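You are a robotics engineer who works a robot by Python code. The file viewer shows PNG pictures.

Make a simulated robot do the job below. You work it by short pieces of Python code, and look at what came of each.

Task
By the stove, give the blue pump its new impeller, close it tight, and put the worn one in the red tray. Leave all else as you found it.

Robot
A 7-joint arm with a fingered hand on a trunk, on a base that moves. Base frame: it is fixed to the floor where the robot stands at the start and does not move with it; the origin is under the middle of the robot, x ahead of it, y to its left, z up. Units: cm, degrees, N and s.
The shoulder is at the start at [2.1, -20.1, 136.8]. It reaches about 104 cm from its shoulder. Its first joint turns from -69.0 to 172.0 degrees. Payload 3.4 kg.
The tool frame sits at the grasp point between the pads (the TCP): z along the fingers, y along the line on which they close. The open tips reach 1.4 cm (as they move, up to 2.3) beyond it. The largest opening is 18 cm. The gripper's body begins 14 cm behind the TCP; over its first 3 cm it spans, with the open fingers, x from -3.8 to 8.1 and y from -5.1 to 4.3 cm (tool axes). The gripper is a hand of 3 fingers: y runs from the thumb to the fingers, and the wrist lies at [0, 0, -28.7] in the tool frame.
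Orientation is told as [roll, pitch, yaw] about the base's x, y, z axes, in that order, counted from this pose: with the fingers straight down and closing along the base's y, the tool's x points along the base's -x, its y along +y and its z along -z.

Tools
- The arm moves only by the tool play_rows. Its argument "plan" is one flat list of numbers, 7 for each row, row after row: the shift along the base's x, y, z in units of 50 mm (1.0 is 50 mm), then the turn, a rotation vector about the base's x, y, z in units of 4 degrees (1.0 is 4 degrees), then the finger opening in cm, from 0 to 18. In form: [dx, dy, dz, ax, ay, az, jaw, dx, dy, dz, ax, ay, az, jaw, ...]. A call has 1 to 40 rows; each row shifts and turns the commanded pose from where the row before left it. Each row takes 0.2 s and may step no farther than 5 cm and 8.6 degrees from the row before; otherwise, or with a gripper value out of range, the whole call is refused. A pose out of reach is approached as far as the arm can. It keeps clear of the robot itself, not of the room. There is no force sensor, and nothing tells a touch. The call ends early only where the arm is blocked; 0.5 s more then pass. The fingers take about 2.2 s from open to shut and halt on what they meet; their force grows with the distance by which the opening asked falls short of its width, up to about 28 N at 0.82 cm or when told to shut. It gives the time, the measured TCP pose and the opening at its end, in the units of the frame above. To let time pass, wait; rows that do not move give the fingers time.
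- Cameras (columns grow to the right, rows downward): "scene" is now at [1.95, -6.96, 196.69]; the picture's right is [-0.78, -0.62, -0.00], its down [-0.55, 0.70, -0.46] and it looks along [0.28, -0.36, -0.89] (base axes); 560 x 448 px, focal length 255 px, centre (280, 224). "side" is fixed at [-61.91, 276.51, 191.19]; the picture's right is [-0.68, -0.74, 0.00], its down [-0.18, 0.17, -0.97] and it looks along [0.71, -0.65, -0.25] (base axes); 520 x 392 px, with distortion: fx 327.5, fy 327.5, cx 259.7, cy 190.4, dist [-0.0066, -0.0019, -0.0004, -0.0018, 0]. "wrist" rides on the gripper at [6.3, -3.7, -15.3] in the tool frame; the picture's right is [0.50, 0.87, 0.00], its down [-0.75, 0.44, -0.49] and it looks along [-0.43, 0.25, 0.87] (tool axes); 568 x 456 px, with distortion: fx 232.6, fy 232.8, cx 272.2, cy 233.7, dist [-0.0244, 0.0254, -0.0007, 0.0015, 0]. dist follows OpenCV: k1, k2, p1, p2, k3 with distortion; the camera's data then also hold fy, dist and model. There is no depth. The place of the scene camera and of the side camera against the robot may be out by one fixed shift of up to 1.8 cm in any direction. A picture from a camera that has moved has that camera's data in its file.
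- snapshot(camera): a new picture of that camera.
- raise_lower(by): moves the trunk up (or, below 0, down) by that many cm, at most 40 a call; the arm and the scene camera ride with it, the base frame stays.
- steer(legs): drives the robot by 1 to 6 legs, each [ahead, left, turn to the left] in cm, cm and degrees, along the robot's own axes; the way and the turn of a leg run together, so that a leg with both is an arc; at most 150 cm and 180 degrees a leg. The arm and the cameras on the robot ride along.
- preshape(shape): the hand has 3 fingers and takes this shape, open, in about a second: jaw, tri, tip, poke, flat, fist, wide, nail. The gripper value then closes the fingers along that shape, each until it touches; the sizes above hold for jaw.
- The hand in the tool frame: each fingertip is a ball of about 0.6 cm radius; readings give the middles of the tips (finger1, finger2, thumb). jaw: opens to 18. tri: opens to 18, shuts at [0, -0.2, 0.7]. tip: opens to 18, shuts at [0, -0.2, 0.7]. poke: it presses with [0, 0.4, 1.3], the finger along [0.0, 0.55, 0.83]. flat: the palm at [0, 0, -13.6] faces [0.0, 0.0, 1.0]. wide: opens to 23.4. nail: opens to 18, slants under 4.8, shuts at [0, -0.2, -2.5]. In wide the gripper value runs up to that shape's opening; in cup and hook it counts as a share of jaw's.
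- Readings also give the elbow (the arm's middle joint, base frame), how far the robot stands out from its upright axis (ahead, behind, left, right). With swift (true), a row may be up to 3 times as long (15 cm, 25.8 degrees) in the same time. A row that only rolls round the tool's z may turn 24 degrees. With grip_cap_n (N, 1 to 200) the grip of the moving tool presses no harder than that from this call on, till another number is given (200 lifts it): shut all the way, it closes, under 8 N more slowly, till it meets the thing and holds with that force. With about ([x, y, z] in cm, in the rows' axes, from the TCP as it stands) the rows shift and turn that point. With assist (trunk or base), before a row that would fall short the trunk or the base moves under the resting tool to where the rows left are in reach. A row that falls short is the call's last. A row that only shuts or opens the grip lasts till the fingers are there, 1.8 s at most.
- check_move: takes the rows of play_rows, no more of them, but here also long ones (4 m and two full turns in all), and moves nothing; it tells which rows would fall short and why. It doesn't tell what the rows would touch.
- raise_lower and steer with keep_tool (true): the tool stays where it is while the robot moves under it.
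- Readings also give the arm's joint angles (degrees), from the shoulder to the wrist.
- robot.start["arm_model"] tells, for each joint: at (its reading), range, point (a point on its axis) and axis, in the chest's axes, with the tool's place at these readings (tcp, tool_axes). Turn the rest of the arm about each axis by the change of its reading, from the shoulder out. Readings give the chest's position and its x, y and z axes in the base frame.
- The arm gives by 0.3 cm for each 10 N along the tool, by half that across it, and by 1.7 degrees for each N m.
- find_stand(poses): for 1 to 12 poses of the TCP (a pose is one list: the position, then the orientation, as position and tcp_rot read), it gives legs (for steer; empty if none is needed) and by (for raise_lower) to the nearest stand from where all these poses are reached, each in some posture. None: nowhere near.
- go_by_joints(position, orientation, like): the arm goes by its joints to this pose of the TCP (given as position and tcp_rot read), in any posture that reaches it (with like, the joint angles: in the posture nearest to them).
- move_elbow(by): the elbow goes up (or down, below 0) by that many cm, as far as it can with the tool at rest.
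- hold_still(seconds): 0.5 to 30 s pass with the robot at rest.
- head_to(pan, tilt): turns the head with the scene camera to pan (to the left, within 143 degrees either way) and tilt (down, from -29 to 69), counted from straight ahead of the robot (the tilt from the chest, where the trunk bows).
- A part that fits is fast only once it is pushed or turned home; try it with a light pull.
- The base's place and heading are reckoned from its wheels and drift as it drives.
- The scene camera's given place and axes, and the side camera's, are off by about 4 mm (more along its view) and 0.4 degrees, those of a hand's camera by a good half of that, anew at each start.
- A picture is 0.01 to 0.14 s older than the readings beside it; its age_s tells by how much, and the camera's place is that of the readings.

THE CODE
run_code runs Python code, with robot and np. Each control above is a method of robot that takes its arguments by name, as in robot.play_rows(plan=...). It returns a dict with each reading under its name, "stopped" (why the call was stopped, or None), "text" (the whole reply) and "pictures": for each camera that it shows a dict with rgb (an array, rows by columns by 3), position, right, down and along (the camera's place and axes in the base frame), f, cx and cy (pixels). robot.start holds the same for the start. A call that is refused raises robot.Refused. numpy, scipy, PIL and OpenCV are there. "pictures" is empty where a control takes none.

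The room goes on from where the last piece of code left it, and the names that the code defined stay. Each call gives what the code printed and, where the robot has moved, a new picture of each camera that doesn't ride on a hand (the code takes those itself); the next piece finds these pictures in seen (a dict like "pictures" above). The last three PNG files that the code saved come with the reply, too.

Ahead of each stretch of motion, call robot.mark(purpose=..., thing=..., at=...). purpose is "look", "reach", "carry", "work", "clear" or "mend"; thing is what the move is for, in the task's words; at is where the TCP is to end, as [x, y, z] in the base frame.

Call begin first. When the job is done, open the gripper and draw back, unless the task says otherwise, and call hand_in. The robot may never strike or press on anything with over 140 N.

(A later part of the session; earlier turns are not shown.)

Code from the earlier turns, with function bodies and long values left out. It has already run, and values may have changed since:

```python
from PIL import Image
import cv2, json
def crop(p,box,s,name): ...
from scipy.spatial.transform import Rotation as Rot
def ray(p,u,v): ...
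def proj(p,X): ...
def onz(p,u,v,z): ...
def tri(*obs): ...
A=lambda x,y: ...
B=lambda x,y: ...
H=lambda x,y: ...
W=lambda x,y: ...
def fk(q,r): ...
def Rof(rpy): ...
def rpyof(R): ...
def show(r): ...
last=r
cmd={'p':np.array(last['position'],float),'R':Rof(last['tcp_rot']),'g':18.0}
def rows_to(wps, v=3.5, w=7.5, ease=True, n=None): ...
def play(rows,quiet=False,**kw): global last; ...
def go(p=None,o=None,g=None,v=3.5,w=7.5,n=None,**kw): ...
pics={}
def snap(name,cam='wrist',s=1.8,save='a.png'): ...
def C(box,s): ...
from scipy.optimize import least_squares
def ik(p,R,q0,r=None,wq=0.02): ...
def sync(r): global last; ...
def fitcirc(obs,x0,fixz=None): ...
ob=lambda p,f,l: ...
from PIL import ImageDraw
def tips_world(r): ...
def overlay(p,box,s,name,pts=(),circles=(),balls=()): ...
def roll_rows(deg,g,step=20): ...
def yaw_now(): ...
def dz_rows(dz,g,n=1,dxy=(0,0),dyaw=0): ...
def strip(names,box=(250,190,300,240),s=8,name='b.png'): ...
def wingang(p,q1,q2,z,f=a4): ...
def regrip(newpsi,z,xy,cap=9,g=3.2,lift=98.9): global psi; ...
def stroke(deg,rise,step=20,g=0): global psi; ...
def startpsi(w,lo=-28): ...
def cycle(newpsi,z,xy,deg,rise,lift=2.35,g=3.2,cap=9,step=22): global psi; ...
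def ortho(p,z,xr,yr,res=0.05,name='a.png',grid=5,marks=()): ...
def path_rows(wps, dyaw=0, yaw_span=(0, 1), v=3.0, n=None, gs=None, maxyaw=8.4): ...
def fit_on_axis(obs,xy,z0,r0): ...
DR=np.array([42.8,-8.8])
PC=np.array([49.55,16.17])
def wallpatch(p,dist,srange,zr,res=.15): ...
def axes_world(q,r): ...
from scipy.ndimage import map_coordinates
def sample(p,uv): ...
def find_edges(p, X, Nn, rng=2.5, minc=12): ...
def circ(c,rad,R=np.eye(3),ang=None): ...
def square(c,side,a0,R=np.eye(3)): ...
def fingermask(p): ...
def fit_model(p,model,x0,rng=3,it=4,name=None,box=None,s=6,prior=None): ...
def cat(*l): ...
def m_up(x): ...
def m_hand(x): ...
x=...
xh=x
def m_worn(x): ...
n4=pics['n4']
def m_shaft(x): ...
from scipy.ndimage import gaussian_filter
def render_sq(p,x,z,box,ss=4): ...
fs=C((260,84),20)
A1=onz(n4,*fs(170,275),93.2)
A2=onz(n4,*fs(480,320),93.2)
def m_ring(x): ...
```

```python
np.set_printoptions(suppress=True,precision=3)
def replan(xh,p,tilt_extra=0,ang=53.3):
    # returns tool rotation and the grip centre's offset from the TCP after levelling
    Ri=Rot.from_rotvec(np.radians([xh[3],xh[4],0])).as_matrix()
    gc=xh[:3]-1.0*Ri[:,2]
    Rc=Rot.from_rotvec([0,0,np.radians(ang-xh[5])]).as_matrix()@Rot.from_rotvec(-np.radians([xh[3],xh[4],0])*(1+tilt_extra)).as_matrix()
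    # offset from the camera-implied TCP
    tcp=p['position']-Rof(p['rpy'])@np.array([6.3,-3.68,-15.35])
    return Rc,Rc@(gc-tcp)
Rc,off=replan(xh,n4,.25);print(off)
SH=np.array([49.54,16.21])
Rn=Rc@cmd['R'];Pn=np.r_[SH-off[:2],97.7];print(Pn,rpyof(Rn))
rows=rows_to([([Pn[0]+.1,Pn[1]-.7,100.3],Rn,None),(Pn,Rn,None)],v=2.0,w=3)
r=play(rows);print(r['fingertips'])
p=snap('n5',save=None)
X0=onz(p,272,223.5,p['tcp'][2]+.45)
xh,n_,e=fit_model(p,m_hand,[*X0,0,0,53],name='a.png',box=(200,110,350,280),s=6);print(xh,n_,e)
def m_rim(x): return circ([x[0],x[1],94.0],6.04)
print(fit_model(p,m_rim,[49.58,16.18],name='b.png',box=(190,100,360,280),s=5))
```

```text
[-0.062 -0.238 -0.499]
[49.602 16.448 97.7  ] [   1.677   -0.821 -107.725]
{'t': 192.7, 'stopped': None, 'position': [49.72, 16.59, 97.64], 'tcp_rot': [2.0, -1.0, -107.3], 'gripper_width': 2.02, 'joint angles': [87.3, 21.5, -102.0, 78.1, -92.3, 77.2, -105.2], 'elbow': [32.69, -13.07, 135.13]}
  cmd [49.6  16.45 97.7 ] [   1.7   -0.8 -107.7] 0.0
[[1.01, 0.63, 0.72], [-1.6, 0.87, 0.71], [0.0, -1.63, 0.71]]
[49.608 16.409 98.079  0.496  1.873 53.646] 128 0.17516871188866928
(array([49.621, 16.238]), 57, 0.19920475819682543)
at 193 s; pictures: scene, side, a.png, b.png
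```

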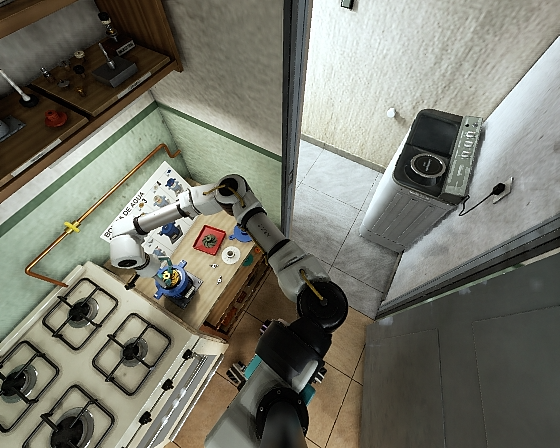

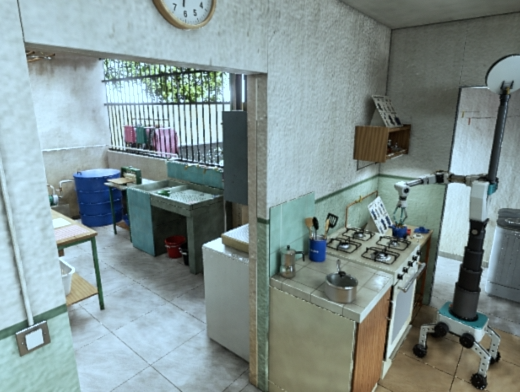

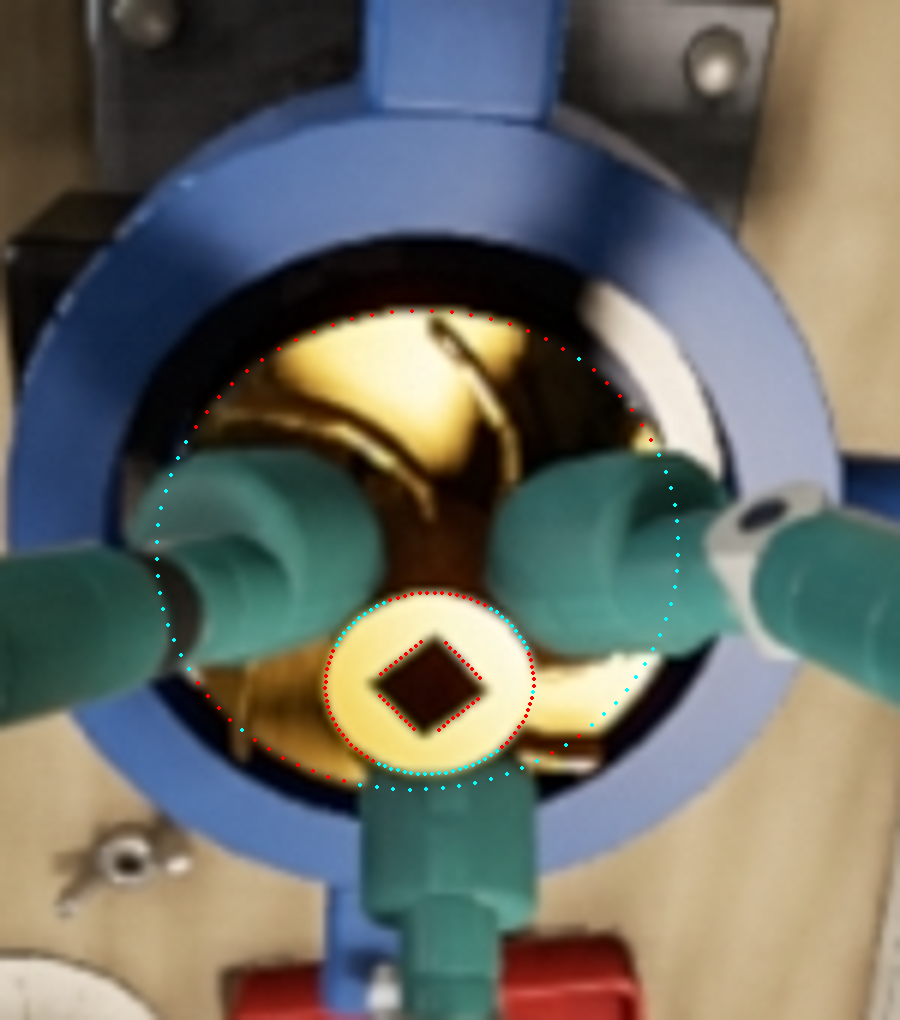

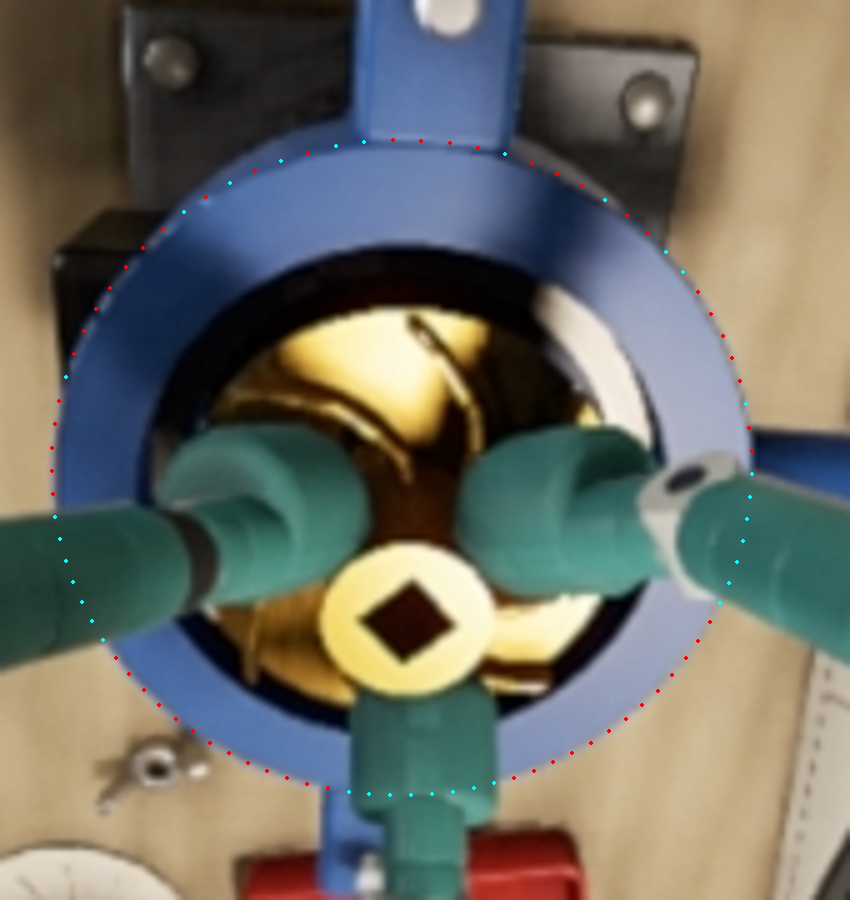

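```python
robot.mark(purpose='work',thing='new impeller onto the shaft',at=[49.6,16.3,94.2])
rows=[[.03/5,-.14/5,-.6/5,-.2/4,-1.3/4,0,0]]+dz_rows(-1.6,0,5)
r=play(rows);print(r['fingertips'])
p=snap('n6',save=None)
X0=onz(p,272,223.5,p['tcp'][2]+.45)
xh,n_,e=fit_model(p,m_hand,[*X0,0,0,53],name='a.png',box=(200,110,350,280),s=6);print(xh,n_,e)
print(fit_model(p,m_rim,[49.58,16.18]))
```

```text
{'t': 194.3, 'stopped': None, 'position': [49.61, 16.44, 95.41], 'tcp_rot': [3.1, -1.0, -107.3], 'gripper_width': 2.06, 'joint angles': [85.9, 21.4, -102.9, 78.1, -94.5, 75.2, -104.4], 'elbow': [32.63, -13.03, 133.97]}
  cmd [49.63 16.31 95.5 ] [   3.    -0.6 -107.7] 0
[[1.01, 0.63, 0.72], [-1.6, 0.87, 0.71], [0.0, -1.63, 0.71]]
[49.603 16.199 95.884 -1.252  1.126 54.619] 125 0.21312047734292824
(array([49.658, 16.099]), 46, 0.4468858631951003)
at 194 s; pictures: scene, side, a.png
```

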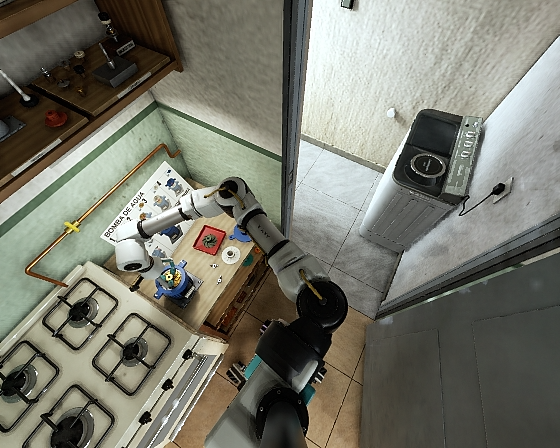

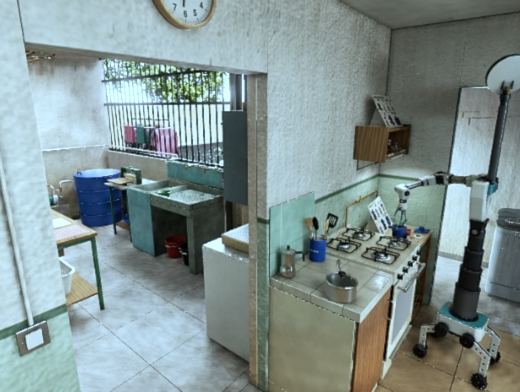

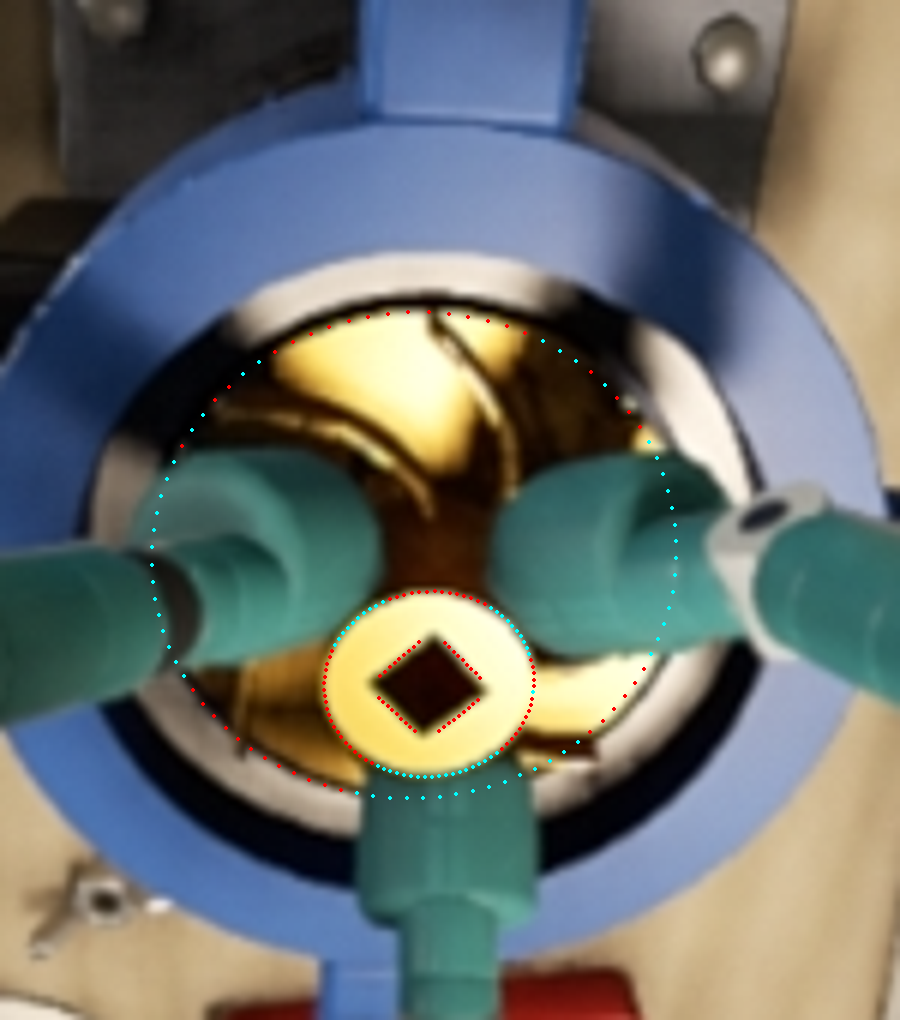

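```python
r=play(dz_rows(-1.2,0,3)+dz_rows(-.5,0,2)+dz_rows(0,0,1));print(r['fingertips'])
p=snap('n7',save=None)
X0=onz(p,272,223.5,p['tcp'][2]+.45)
xh,n_,e=fit_model(p,m_hand,[*X0,0,0,53]);print(xh,n_,e)
strip(['i1','n7'],box=(200,120,360,290),s=4,name='a.png')
```

```text
{'t': 195.6, 'stopped': None, 'position': [49.6, 16.39, 94.13], 'tcp_rot': [3.2, -0.9, -107.2], 'gripper_width': 2.13, 'joint angles': [84.8, 21.0, -103.3, 77.3, -95.3, 74.2, -104.5], 'elbow': [32.66, -12.87, 133.27]}
  cmd [49.63 16.31 93.8 ] [   3.    -0.6 -107.7] 0
[[1.01, 0.63, 0.72], [-1.59, 0.93, 0.51], [0.0, -1.63, 0.71]]
[49.66  16.094 94.763 -2.502 -1.117 54.278] 134 0.19647101914069698
at 196 s; pictures: scene, side, a.png
```

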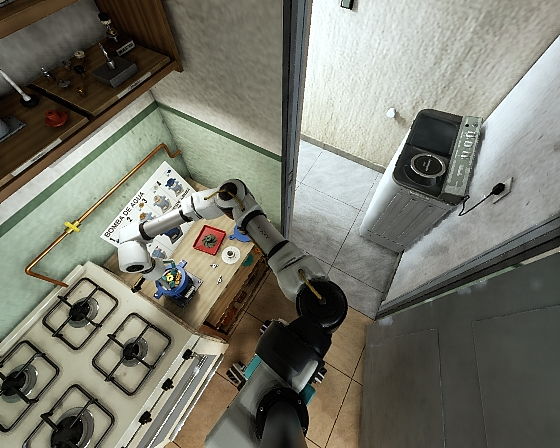

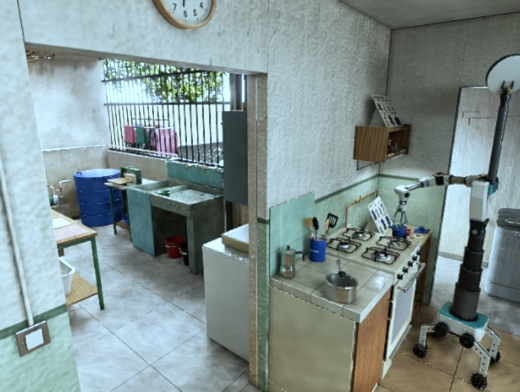

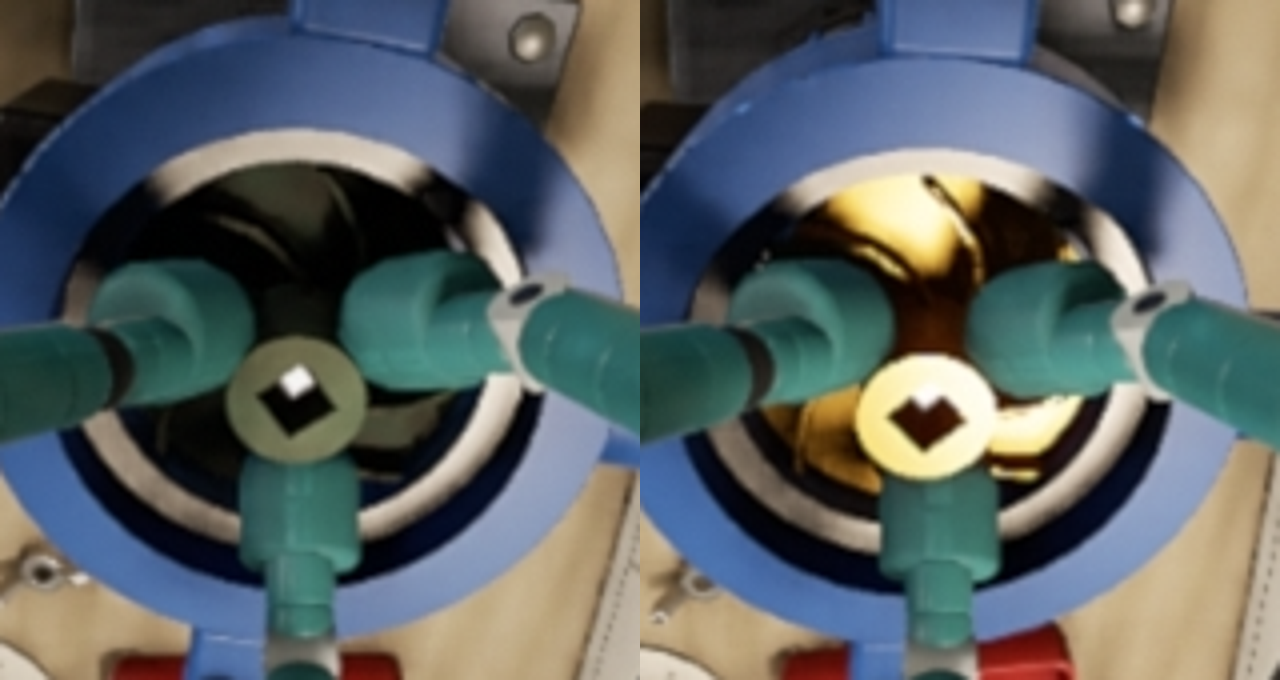

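```python
r=play(dz_rows(-.4,0,2)+dz_rows(0,0,1),grip_cap_n=16);print(r['fingertips'])
p=snap('n8',save=None)
strip(['i1','n7','n8'],box=(250,198,296,244),s=10,name='a.png')
def m_ring2(x): return circ([x[0],x[1],92.7],3.83)
for k in('i1','n7','n8'):
    p=pics[k];rg=fit_model(p,m_ring2,[49.6,16.15])[0]
    X0=onz(p,272,223.5 if k!='i1' else 219.6,94.7)
    h=fit_model(p,lambda x:cat(circ([x[0],x[1],94.7],x[2]),square([x[0],x[1],94.7],1.05,x[3])),[X0[0],X0[1],1.25,54])[0]
    print(k,rg,h,'hub-ring',h[:2]-rg)
```

```text
{'t': 196.8, 'stopped': None, 'position': [49.61, 16.51, 94.03], 'tcp_rot': [3.3, -0.9, -107.2], 'gripper_width': 2.19, 'joint angles': [84.6, 20.9, -103.3, 76.9, -95.4, 74.0, -104.7], 'elbow': [32.36, -12.74, 133.05]}
  cmd [49.63 16.31 93.4 ] [   3.    -0.6 -107.7] 0
[[1.01, 0.69, 0.67], [-1.59, 0.93, 0.51], [0.03, -1.5, 0.54]]
i1 [49.568 16.105] [49.571 16.161  1.254 54.512] hub-ring [0.003 0.056]
n7 [49.688 16.019] [49.671 16.063  1.264 56.848] hub-ring [-0.017  0.044]
n8 [49.604 16.089] [ 4.961e+01  1.635e+01  1.250e+00 -6.695e+10] hub-ring [0.003 0.266]
at 197 s; pictures: scene, side, a.png
```

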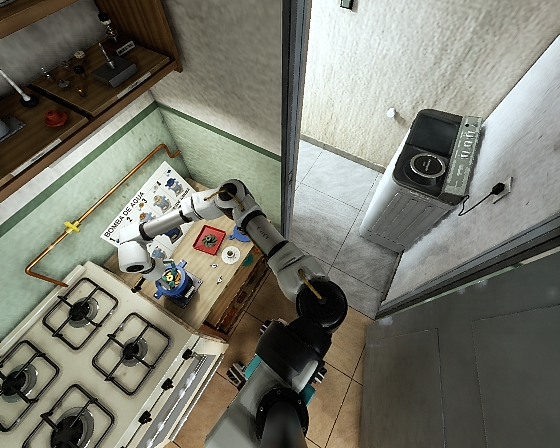

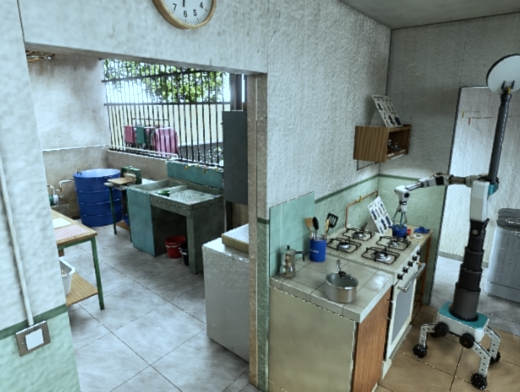

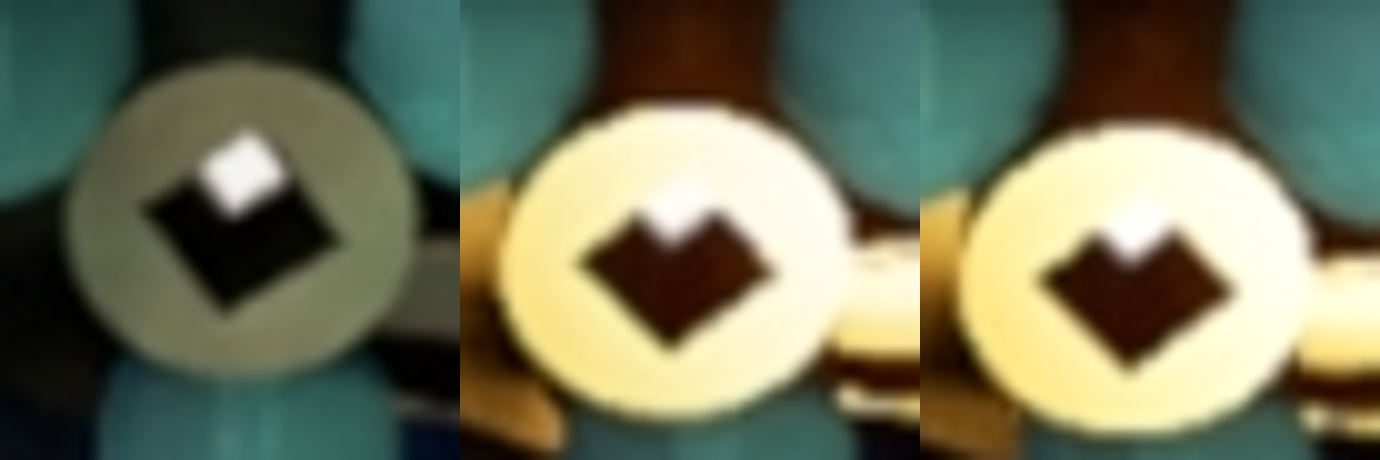

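```python
fz=C((250,198),10)
for k,tipc,borec,dx in(('i1',(235,220),(226,316),0),('n7',(672,246),(671,353),460),('n8',(1131,267),(1130,375),920)):
    p=pics[k];a_=onz(p,*fz(tipc[0]-dx,tipc[1]),94.65);b_=onz(p,*fz(borec[0]-dx,borec[1]),94.65)
    v=a_-p['position'];tn=np.linalg.norm(v[:2])/-v[2]
    gap=np.linalg.norm(a_-b_)-(1.05-.54)/2**.5
    print(k,'tan',tn.round(3),'gap',gap.round(3),'depth',(gap/tn).round(2))
```

```text
i1 tan 0.489 gap 0.422 depth 0.86
n7 tan 0.557 gap 0.534 depth 0.96
n8 tan 0.568 gap 0.543 depth 0.96
at 197 s; pictures: none, as the robot has not moved
```

```python
r=play(dz_rows(1.0,0,3)+dz_rows(0,0,2));print(r['fingertips'])
p=snap('n9',save=None)
strip(['n7','n8','n9'],box=(250,198,296,244),s=10,name='a.png')
```

```text
{'t': 198.5, 'stopped': None, 'position': [49.63, 16.51, 94.15], 'tcp_rot': [3.1, -1.0, -107.2], 'gripper_width': 2.22, 'joint angles': [84.8, 21.2, -103.2, 77.6, -95.3, 74.3, -104.4], 'elbow': [32.3, -13.01, 133.17]}
  cmd [49.63 16.31 94.4 ] [   3.    -0.6 -107.7] 0
[[0.96, 0.62, 0.66], [-1.59, 0.93, 0.51], [0.04, -1.52, 0.61]]
at 198 s; pictures: scene, side, a.png
```

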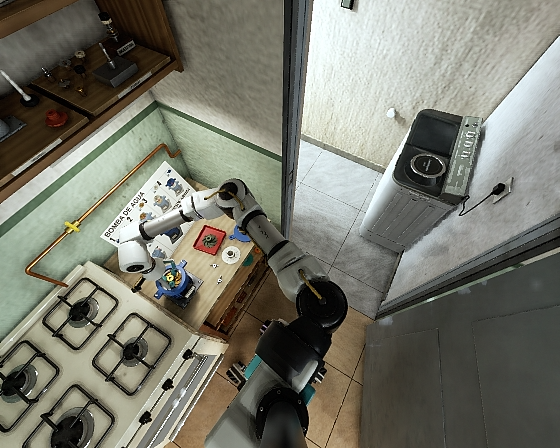

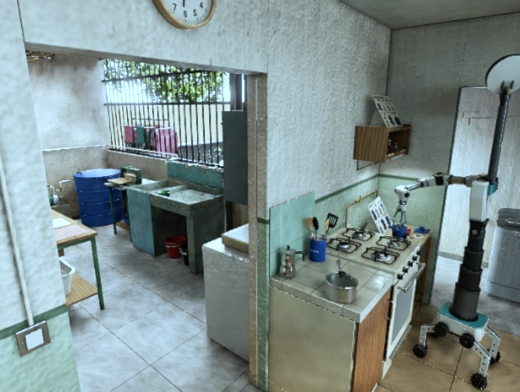

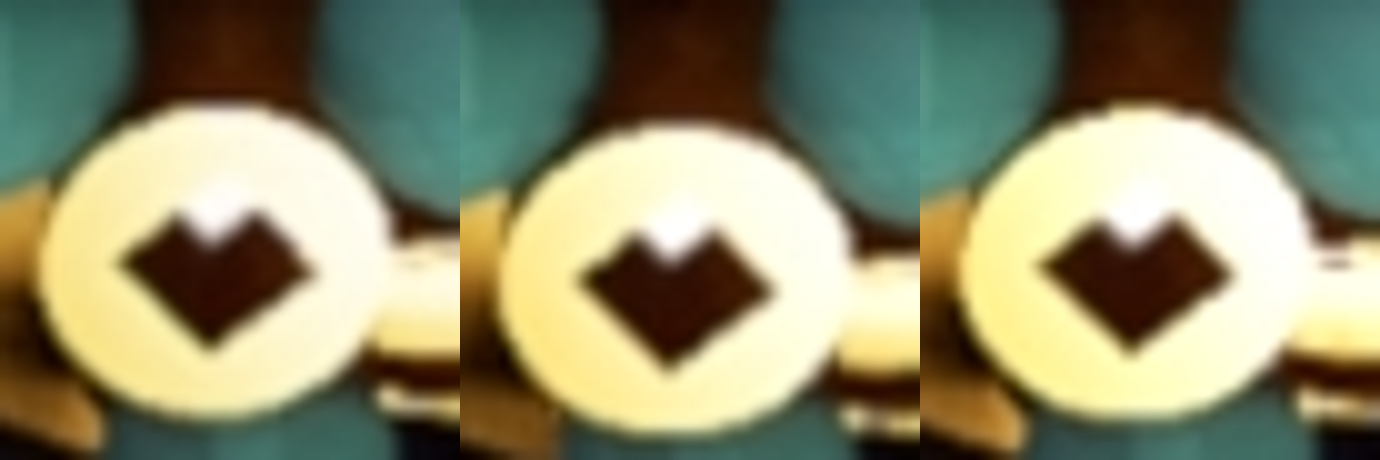

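```python
robot.mark(purpose='clear',thing='new impeller',at=[49.6,16.3,98])
play(dz_rows(-.15,0,1)+[[0,0,0,0,0,0,4.2]],quiet=True);print(last['gripper_width'])
R258=Rof([0,0,258]);psi=258
play(rows_to([([49.55,16.18,98.0],R258,4.4)],v=2,w=4),quiet=True)
snap('n10',save=None)
robot.mark(purpose='reach',thing='diffuser',at=[*DR,82.1])
rows=path_rows([[48.8,13,100],[46,2,98.5],[43.1,-8,91],[*DR,85.3]],v=3.5,gs=([0,.6,1],[4.4,5.3,5.3]))
r=play(rows)
p=snap('d6',save=None)
def m_diff(x): return cat(circ(x[:3],1.9),circ([x[0],x[1],80.35],4.48))
print(fit_model(p,m_diff,[42.8,-8.75,82.4],name='b.png',box=(200,110,350,280),s=5))
strip(['i0','n10'],box=(200,120,350,270),s=4,name='a.png')
```

```text
4.07
{'t': 204.1, 'stopped': None, 'position': [42.93, -8.79, 85.1], 'tcp_rot': [0.2, 0.0, -101.9], 'gripper_width': 5.03, 'joint angles': [75.6, 53.1, -104.5, 89.1, -99.8, 64.0, -128.6], 'elbow': [20.36, -30.47, 130.35]}
  cmd [42.8 -8.8 85.3] [   0.    0. -102.] 5.3
(array([42.813, -9.075, 81.649]), 113, 0.34873211916743146)
at 204 s; pictures: scene, side, b.png, a.png
```

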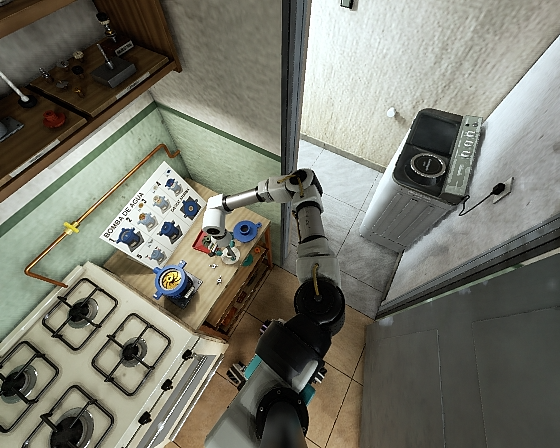

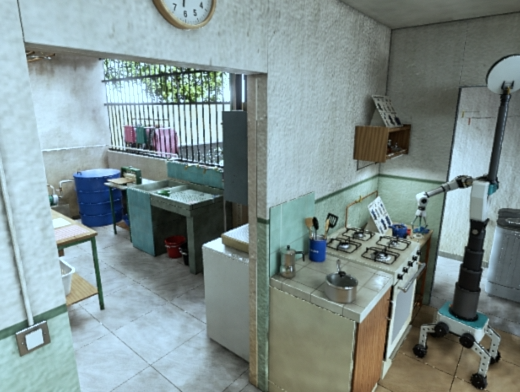

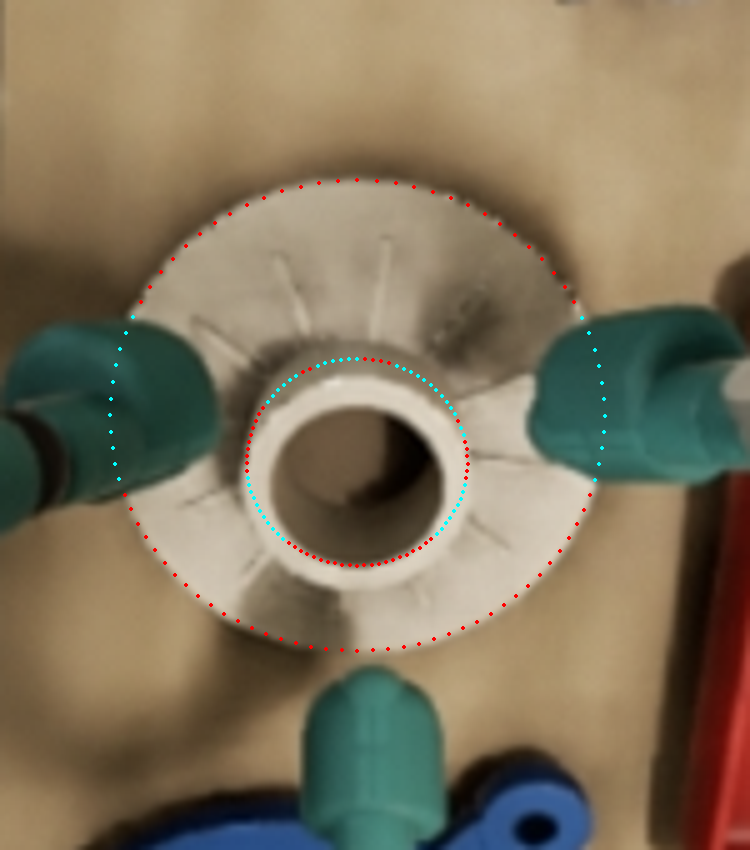

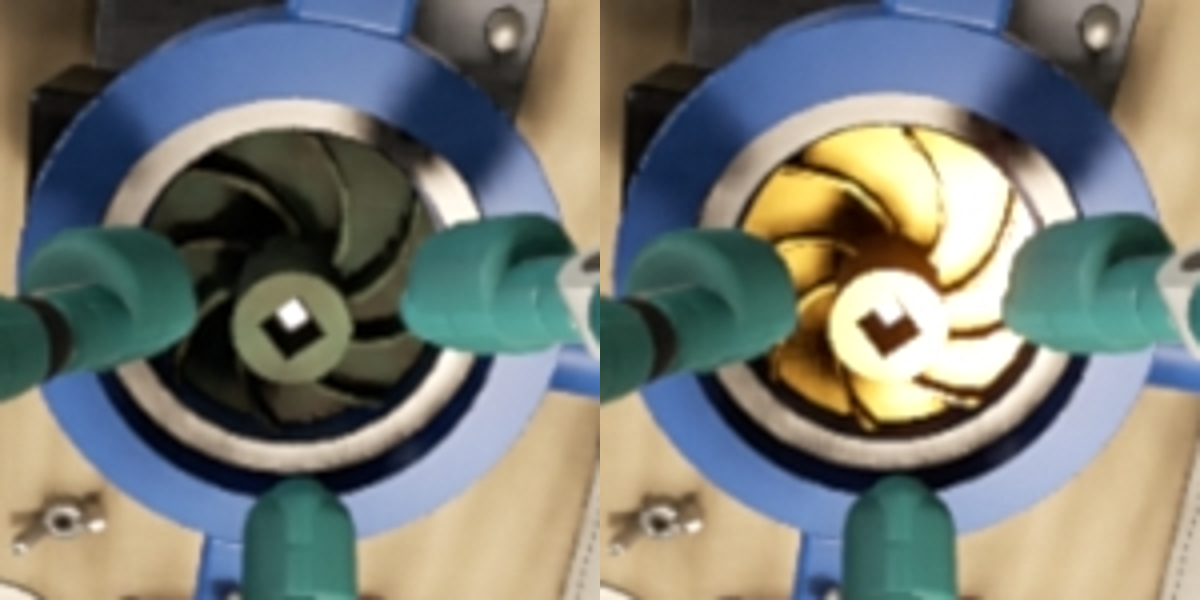

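```python
play(path_rows([[42.77,-8.88,82.2]],v=1.5),quiet=True)
r=play([[0,0,0,0,0,0,0],[0,0,0,0,0,0,0]],grip_cap_n=14);print(r['fingertips'])
snap('d7',save=None)
robot.mark(purpose='carry',thing='diffuser',at=[*PC,94.9])
rows=path_rows([[42.8,-8.8,87],[43.8,-5,97],[47.5,8,100.8],[49.45,15.5,100.3],[49.55,16.18,97.9]],v=3.3)
r=play(rows);print(r['fingertips'])
p=snap('d8',save=None)
strip(['d2','d8'],box=(190,110,360,290),s=4,name='a.png')
def m_dh(x):
    R=Rot.from_rotvec(np.radians([x[3],x[4],0])).as_matrix();c=np.array(x[:3])
    return cat(circ(c,1.9,R),circ(c,1.48,R),circ(c-2.05*R[:,2],4.48,R))
for k in('d1','d2','d7','d8'):
    p=pics[k];X0=onz(p,273,222.5,p['tcp'][2]+.5)
    x=fit_model(p,m_dh,[*X0,0,0],name='b.png',box=(200,110,350,280),s=5);print(k,x)
    if k!='d7': print('   rim',fit_model(p,m_rim,[49.6,16.15]))
```

```text
{'t': 207.0, 'stopped': None, 'position': [42.9, -8.98, 82.09], 'tcp_rot': [0.2, 0.0, -101.9], 'gripper_width': 3.15, 'joint angles': [72.7, 51.6, -104.8, 86.0, -100.7, 61.1, -129.3], 'elbow': [20.52, -30.15, 128.89]}
  cmd [42.77 -8.88 82.2 ] [   0.    0. -102.] 0
[[1.87, 1.07, 0.67], [-1.91, 1.26, 0.81], [-0.03, -2.06, 0.68]]
{'t': 210.6, 'stopped': None, 'position': [49.58, 16.45, 97.84], 'tcp_rot': [0.2, 0.0, -101.9], 'gripper_width': 3.18, 'joint angles': [85.2, 23.0, -97.4, 77.7, -93.0, 79.9, -112.6], 'elbow': [32.15, -13.84, 133.43]}
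  cmd [49.55 16.18 97.9 ] [   0.    0. -102.] 0.0
[[1.78, 1.11, 0.73], [-1.91, 1.21, 0.77], [-0.01, -2.23, 0.75]]
d1 (array([49.614, 16.016, 95.252,  1.16 ,  0.197]), 202, 0.27956586242133474)
   rim (array([49.699, 16.105]), 67, 0.2036966626893909)
d2 (array([49.544, 16.15 , 98.537,  2.448, -0.389]), 175, 0.24268808498233901)
   rim (array([49.686, 16.223]), 55, 0.19577609959721792)
d7 (array([43.084, -9.036, 82.674,  0.966,  0.448]), 216, 0.3099499601800893)
d8 (array([49.682, 16.134, 98.63 ,  2.62 ,  0.441]), 178, 0.2769578970902547)
   rim (array([49.618, 16.108]), 55, 0.21685346014606457)
at 211 s; pictures: scene, side, a.png, b.png
```

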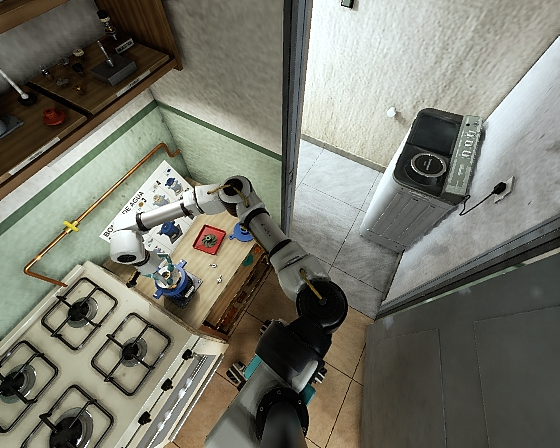

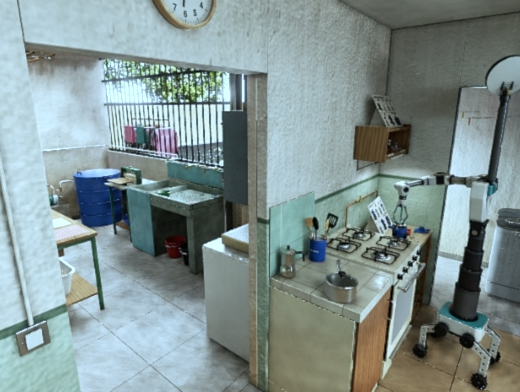

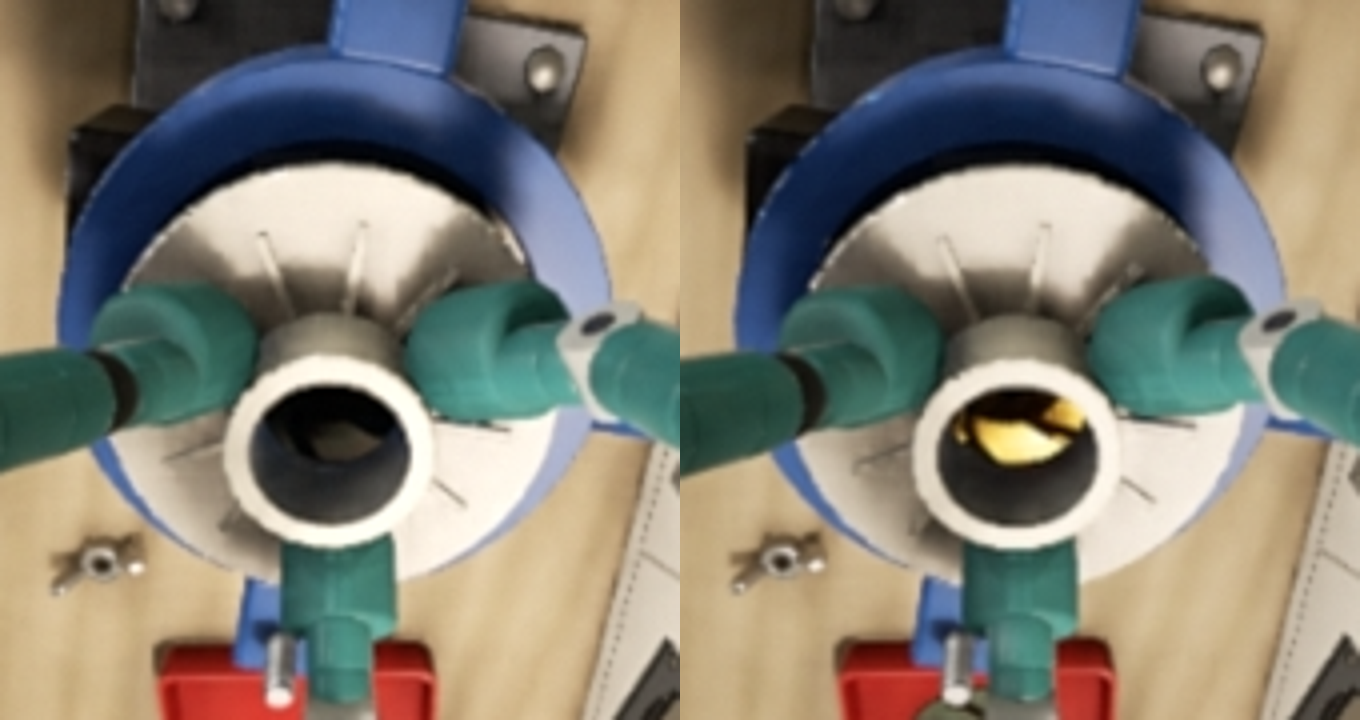

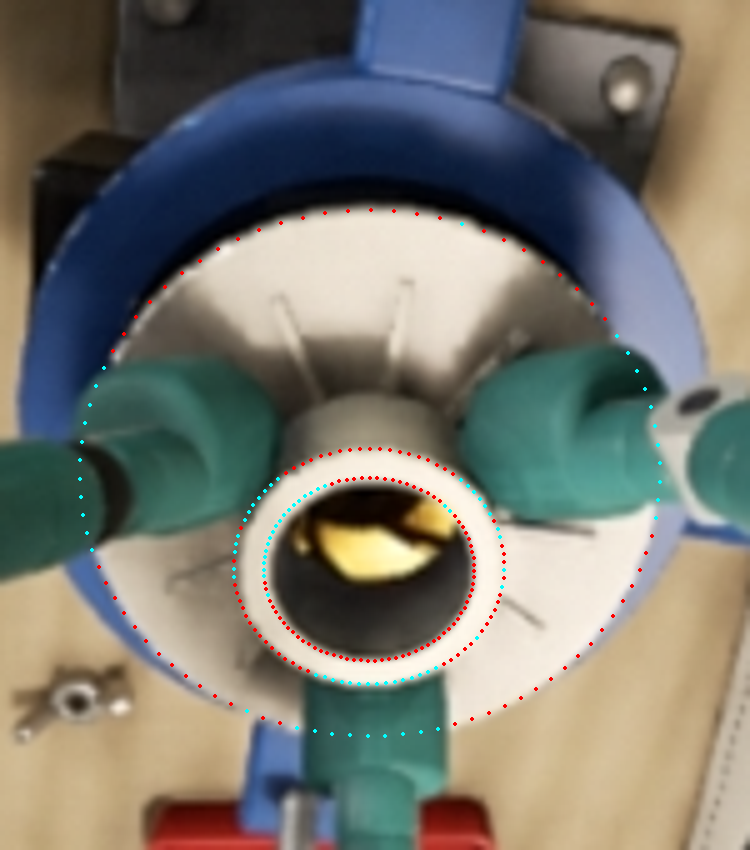

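```python
robot.mark(purpose='work',thing='diffuser into the pump',at=[49.42,16.12,94.7])
r=play(dz_rows(-.8,0,1,dxy=(-.13,-.06))+dz_rows(-1.8,0,5)+dz_rows(-.7,0,3)+dz_rows(0,0,1));print(r['fingertips'])
p=snap('d9',save=None)
strip(['d1','d9'],box=(190,110,360,290),s=4,name='a.png')
```

```text
{'t': 213.1, 'stopped': None, 'position': [49.43, 16.23, 94.58], 'tcp_rot': [0.2, 0.0, -101.9], 'gripper_width': 3.19, 'joint angles': [82.6, 22.5, -98.5, 76.4, -94.7, 77.4, -113.0], 'elbow': [31.93, -13.77, 131.78]}
  cmd [49.42 16.12 94.6 ] [   0.    0. -102.] 0
[[1.78, 1.01, 0.68], [-1.97, 1.17, 0.75], [-0.01, -2.23, 0.75]]
at 213 s; pictures: scene, side, a.png
```

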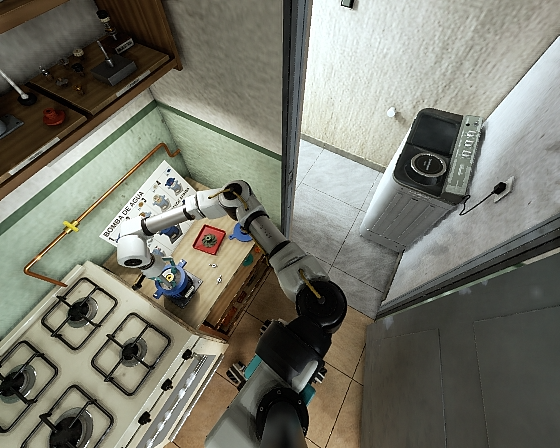

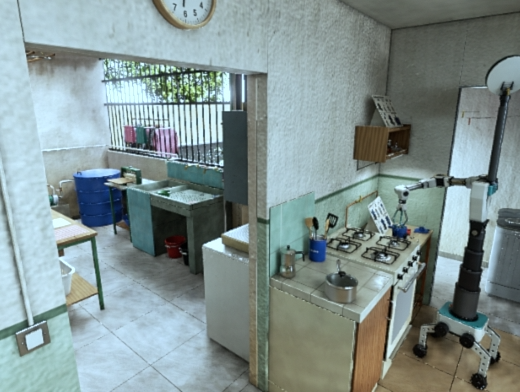

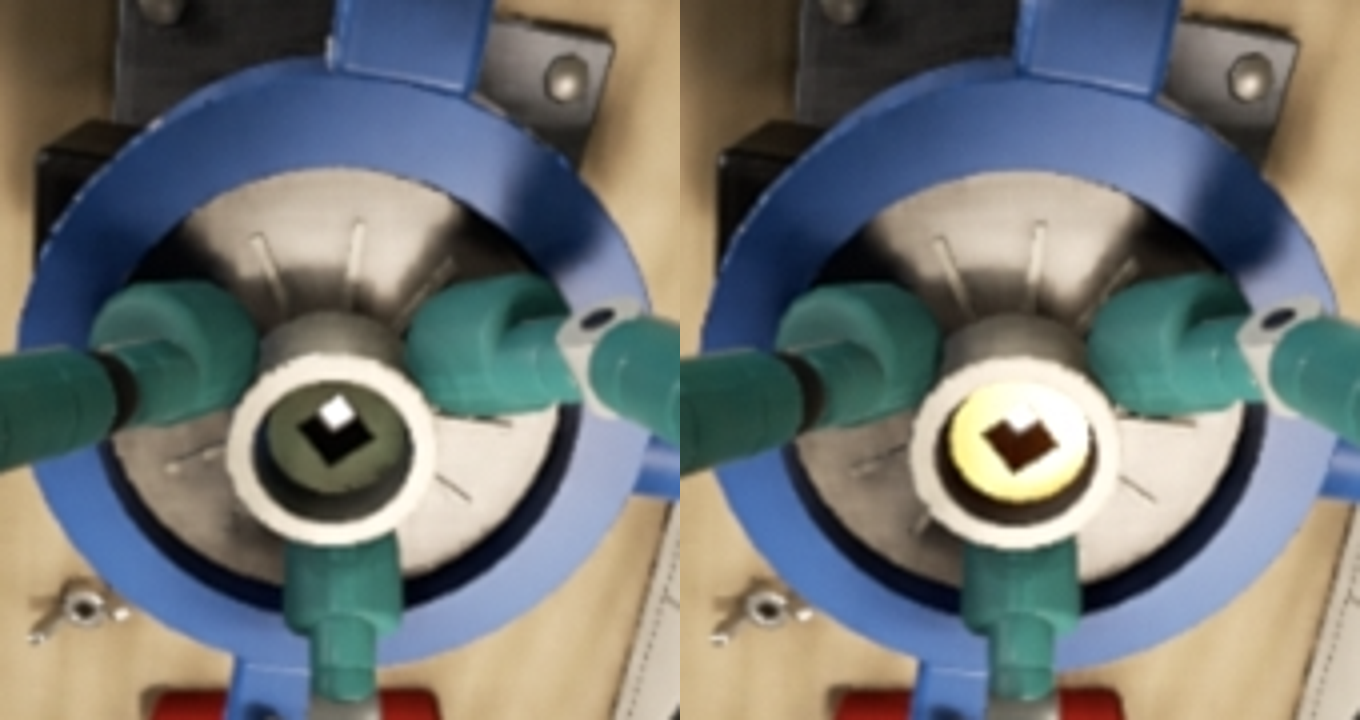

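```python
strip(['i0','n10'],box=(255,183,291,219),s=14,name='a.png')
strip(['d1','d9'],box=(255,198,295,238),s=14,name='b.png')
for k,uv in(('i0',(272.6,201.3)),('n10',(271.6,201))):
    p=pics[k];rg=fit_model(p,m_ring2,[49.6,16.15])[0];X0=onz(p,*uv,94.7)
    h=fit_model(p,lambda x:cat(circ([x[0],x[1],94.7],x[2])),[X0[0],X0[1],1.25])[0]
    print(k,rg,h,'hub-ring',h[:2]-rg)
```

```text
i0 [49.633 16.065] [49.603 16.126  1.257] hub-ring [-0.03   0.061]
n10 [49.727 16.146] [49.722 16.146  1.266] hub-ring [-0.005 -0.001]
at 213 s; pictures: a.png, b.png
```

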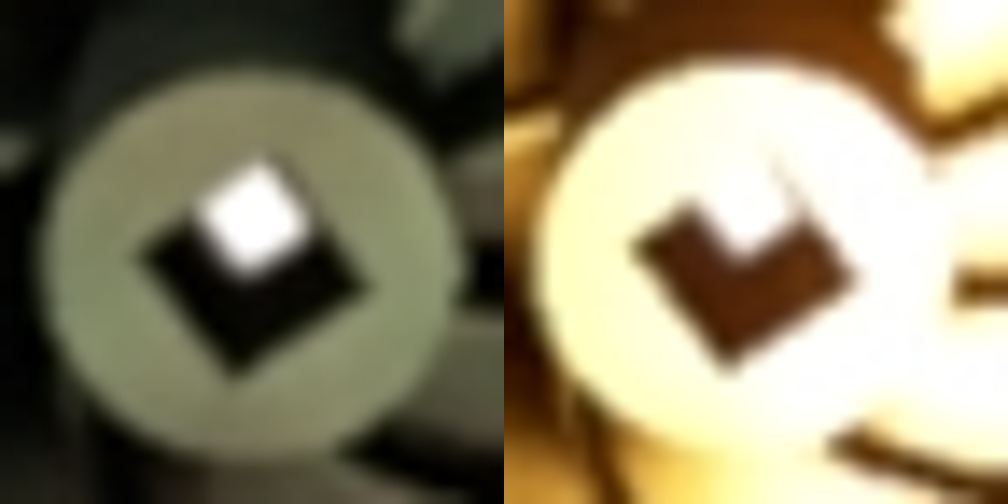

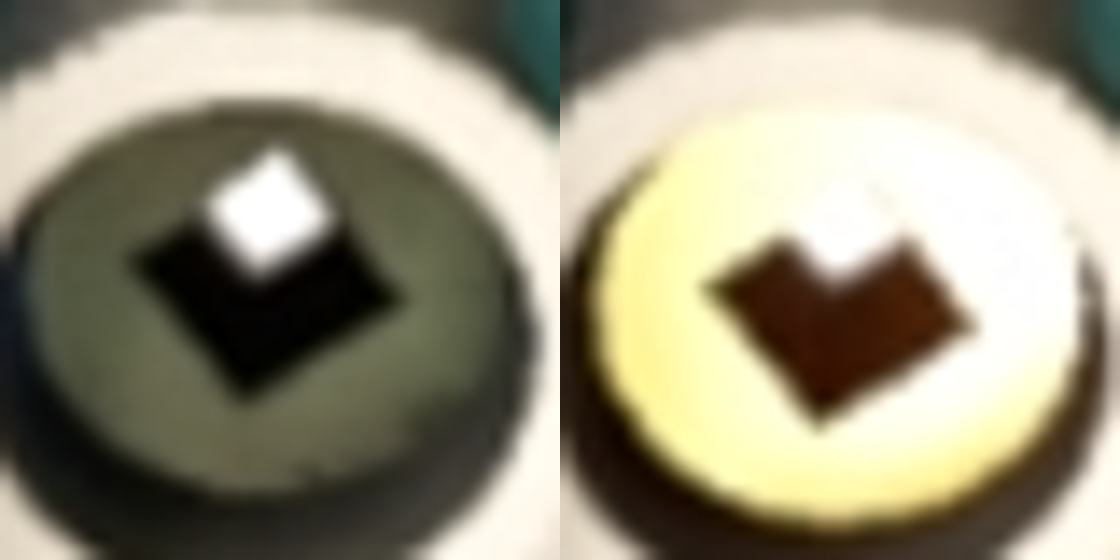

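```python
r=play(dz_rows(-.45,0,2)+dz_rows(0,0,1));snap('d10',save=None)
r=play(dz_rows(.8,0,3)+dz_rows(0,0,1));snap('d11',save=None)
strip(['d9','d10','d11'],box=(225,140,325,275),s=4.0.__int__(),name='a.png')
```

```text
{'t': 214.0, 'stopped': None, 'position': [49.45, 16.23, 94.55], 'tcp_rot': [0.2, 0.0, -101.9], 'gripper_width': 3.22, 'joint angles': [82.5, 22.3, -98.5, 76.1, -94.8, 77.4, -113.0], 'elbow': [32.08, -13.66, 131.5]}
  cmd [49.42 16.12 94.15] [   0.    0. -102.] 0
{'t': 215.2, 'stopped': None, 'position': [49.58, 16.24, 94.99], 'tcp_rot': [0.2, 0.0, -101.9], 'gripper_width': 3.16, 'joint angles': [82.8, 22.6, -98.3, 76.6, -94.6, 77.7, -113.0], 'elbow': [32.33, -13.61, 131.85]}
  cmd [49.42 16.12 94.95] [   0.    0. -102.] 0
at 215 s; pictures: scene, side, a.png
```

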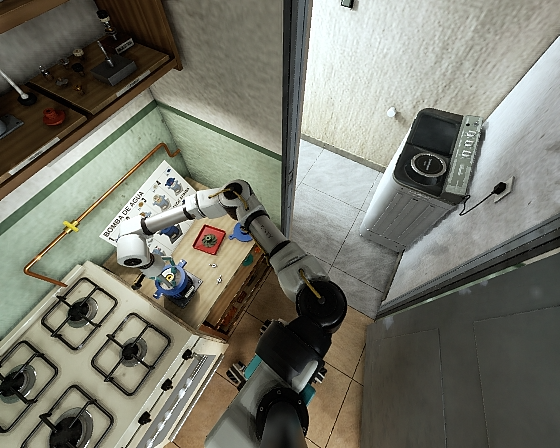

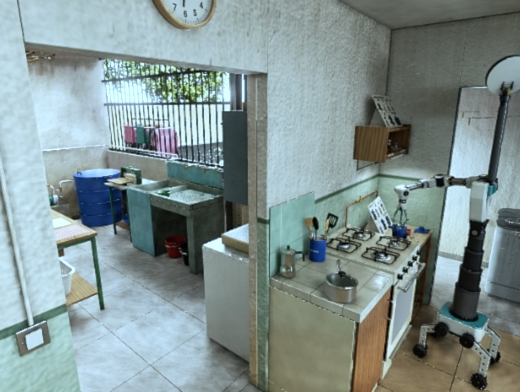

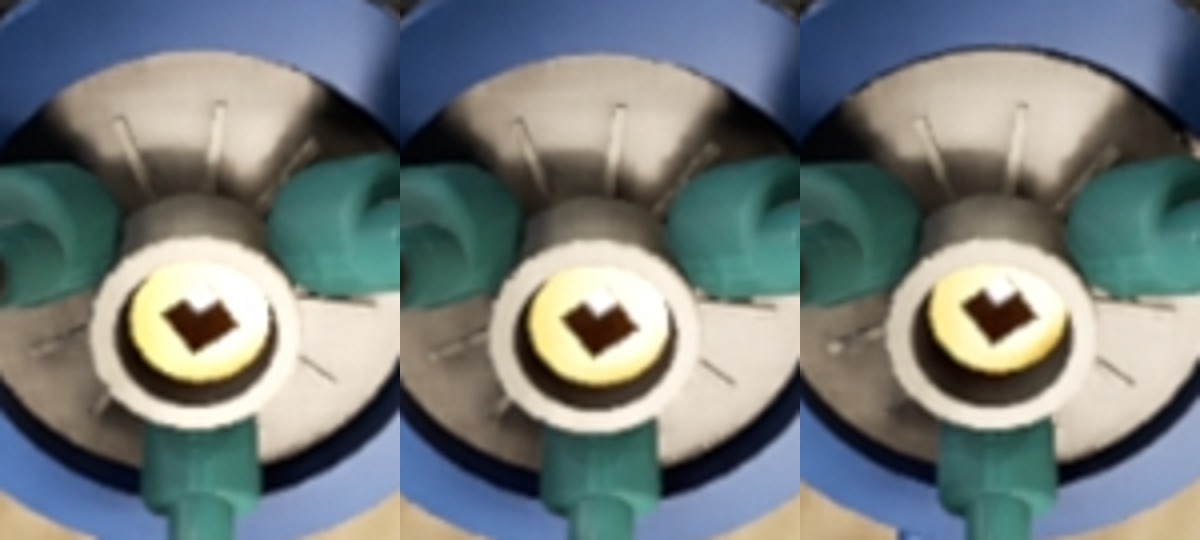

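```python
def m_bore(z): return lambda x:square([x[0],x[1],z],x[2],x[3])
def m_in(x): return circ([x[0],x[1],94.0],4.62,ang=np.r_[np.arange(215,275,3),np.arange(305,360,3),np.arange(60,160,3)])
for k in('d1','d9','d10','d11'):
    p=pics[k]
    rg=fit_model(p,m_rim,[49.62,16.12])[0]
    g=p['rgb'][210:232,262:286].astype(float).mean(2);vv,uu=np.nonzero(g<60);X0=onz(p,uu.mean()+262,vv.mean()+210-1,94.7)
    def mb(x):
        X,N_=square([x[0],x[1],94.7],1.05,x[2]);keep=N_@np.array([np.cos(np.radians(288)),np.sin(np.radians(288)),0])>0
        return X[keep],N_[keep]
    X0=onz(p,*{'d1':(273.6,217.8),'d9':(274.8,219.8),'d10':(274.6,220.6),'d11':(274.2,217.8)}[k],94.7)
    h=fit_model(p,mb,[X0[0],X0[1],54],rng=2,prior=lambda y:[(y[2]-54)/10])[0]
    c=fit_model(p,lambda x:circ([x[0],x[1],95.25+(.3 if k=='d11' else 0)],x[2]),[*onz(p,273,222.5,95.25)[:2],1.9])[0]
    print(k,'rim',rg,'bore-rim',h[:2]-rg,h[2].round(1),'collar-rim',c[:2]-rg,c[2].round(2))
strip(['d1','d9','d10','d11'],box=(258,200,290,236),s=11,name='a.png')
```

```text
d1 rim [49.698 16.105] bore-rim [-0.048  0.113] 53.9 collar-rim [-0.085 -0.088] 1.88
d9 rim [49.756 16.088] bore-rim [-0.037  0.077] 53.6 collar-rim [-0.109 -0.043] 1.89
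d10 rim [49.726 16.158] bore-rim [-0.03   0.061] 53.4 collar-rim [-0.115 -0.042] 1.86
d11 rim [49.732 16.133] bore-rim [-0.036  0.059] 54.0 collar-rim [-0.121 -0.143] 1.87
at 215 s; pictures: a.png
```

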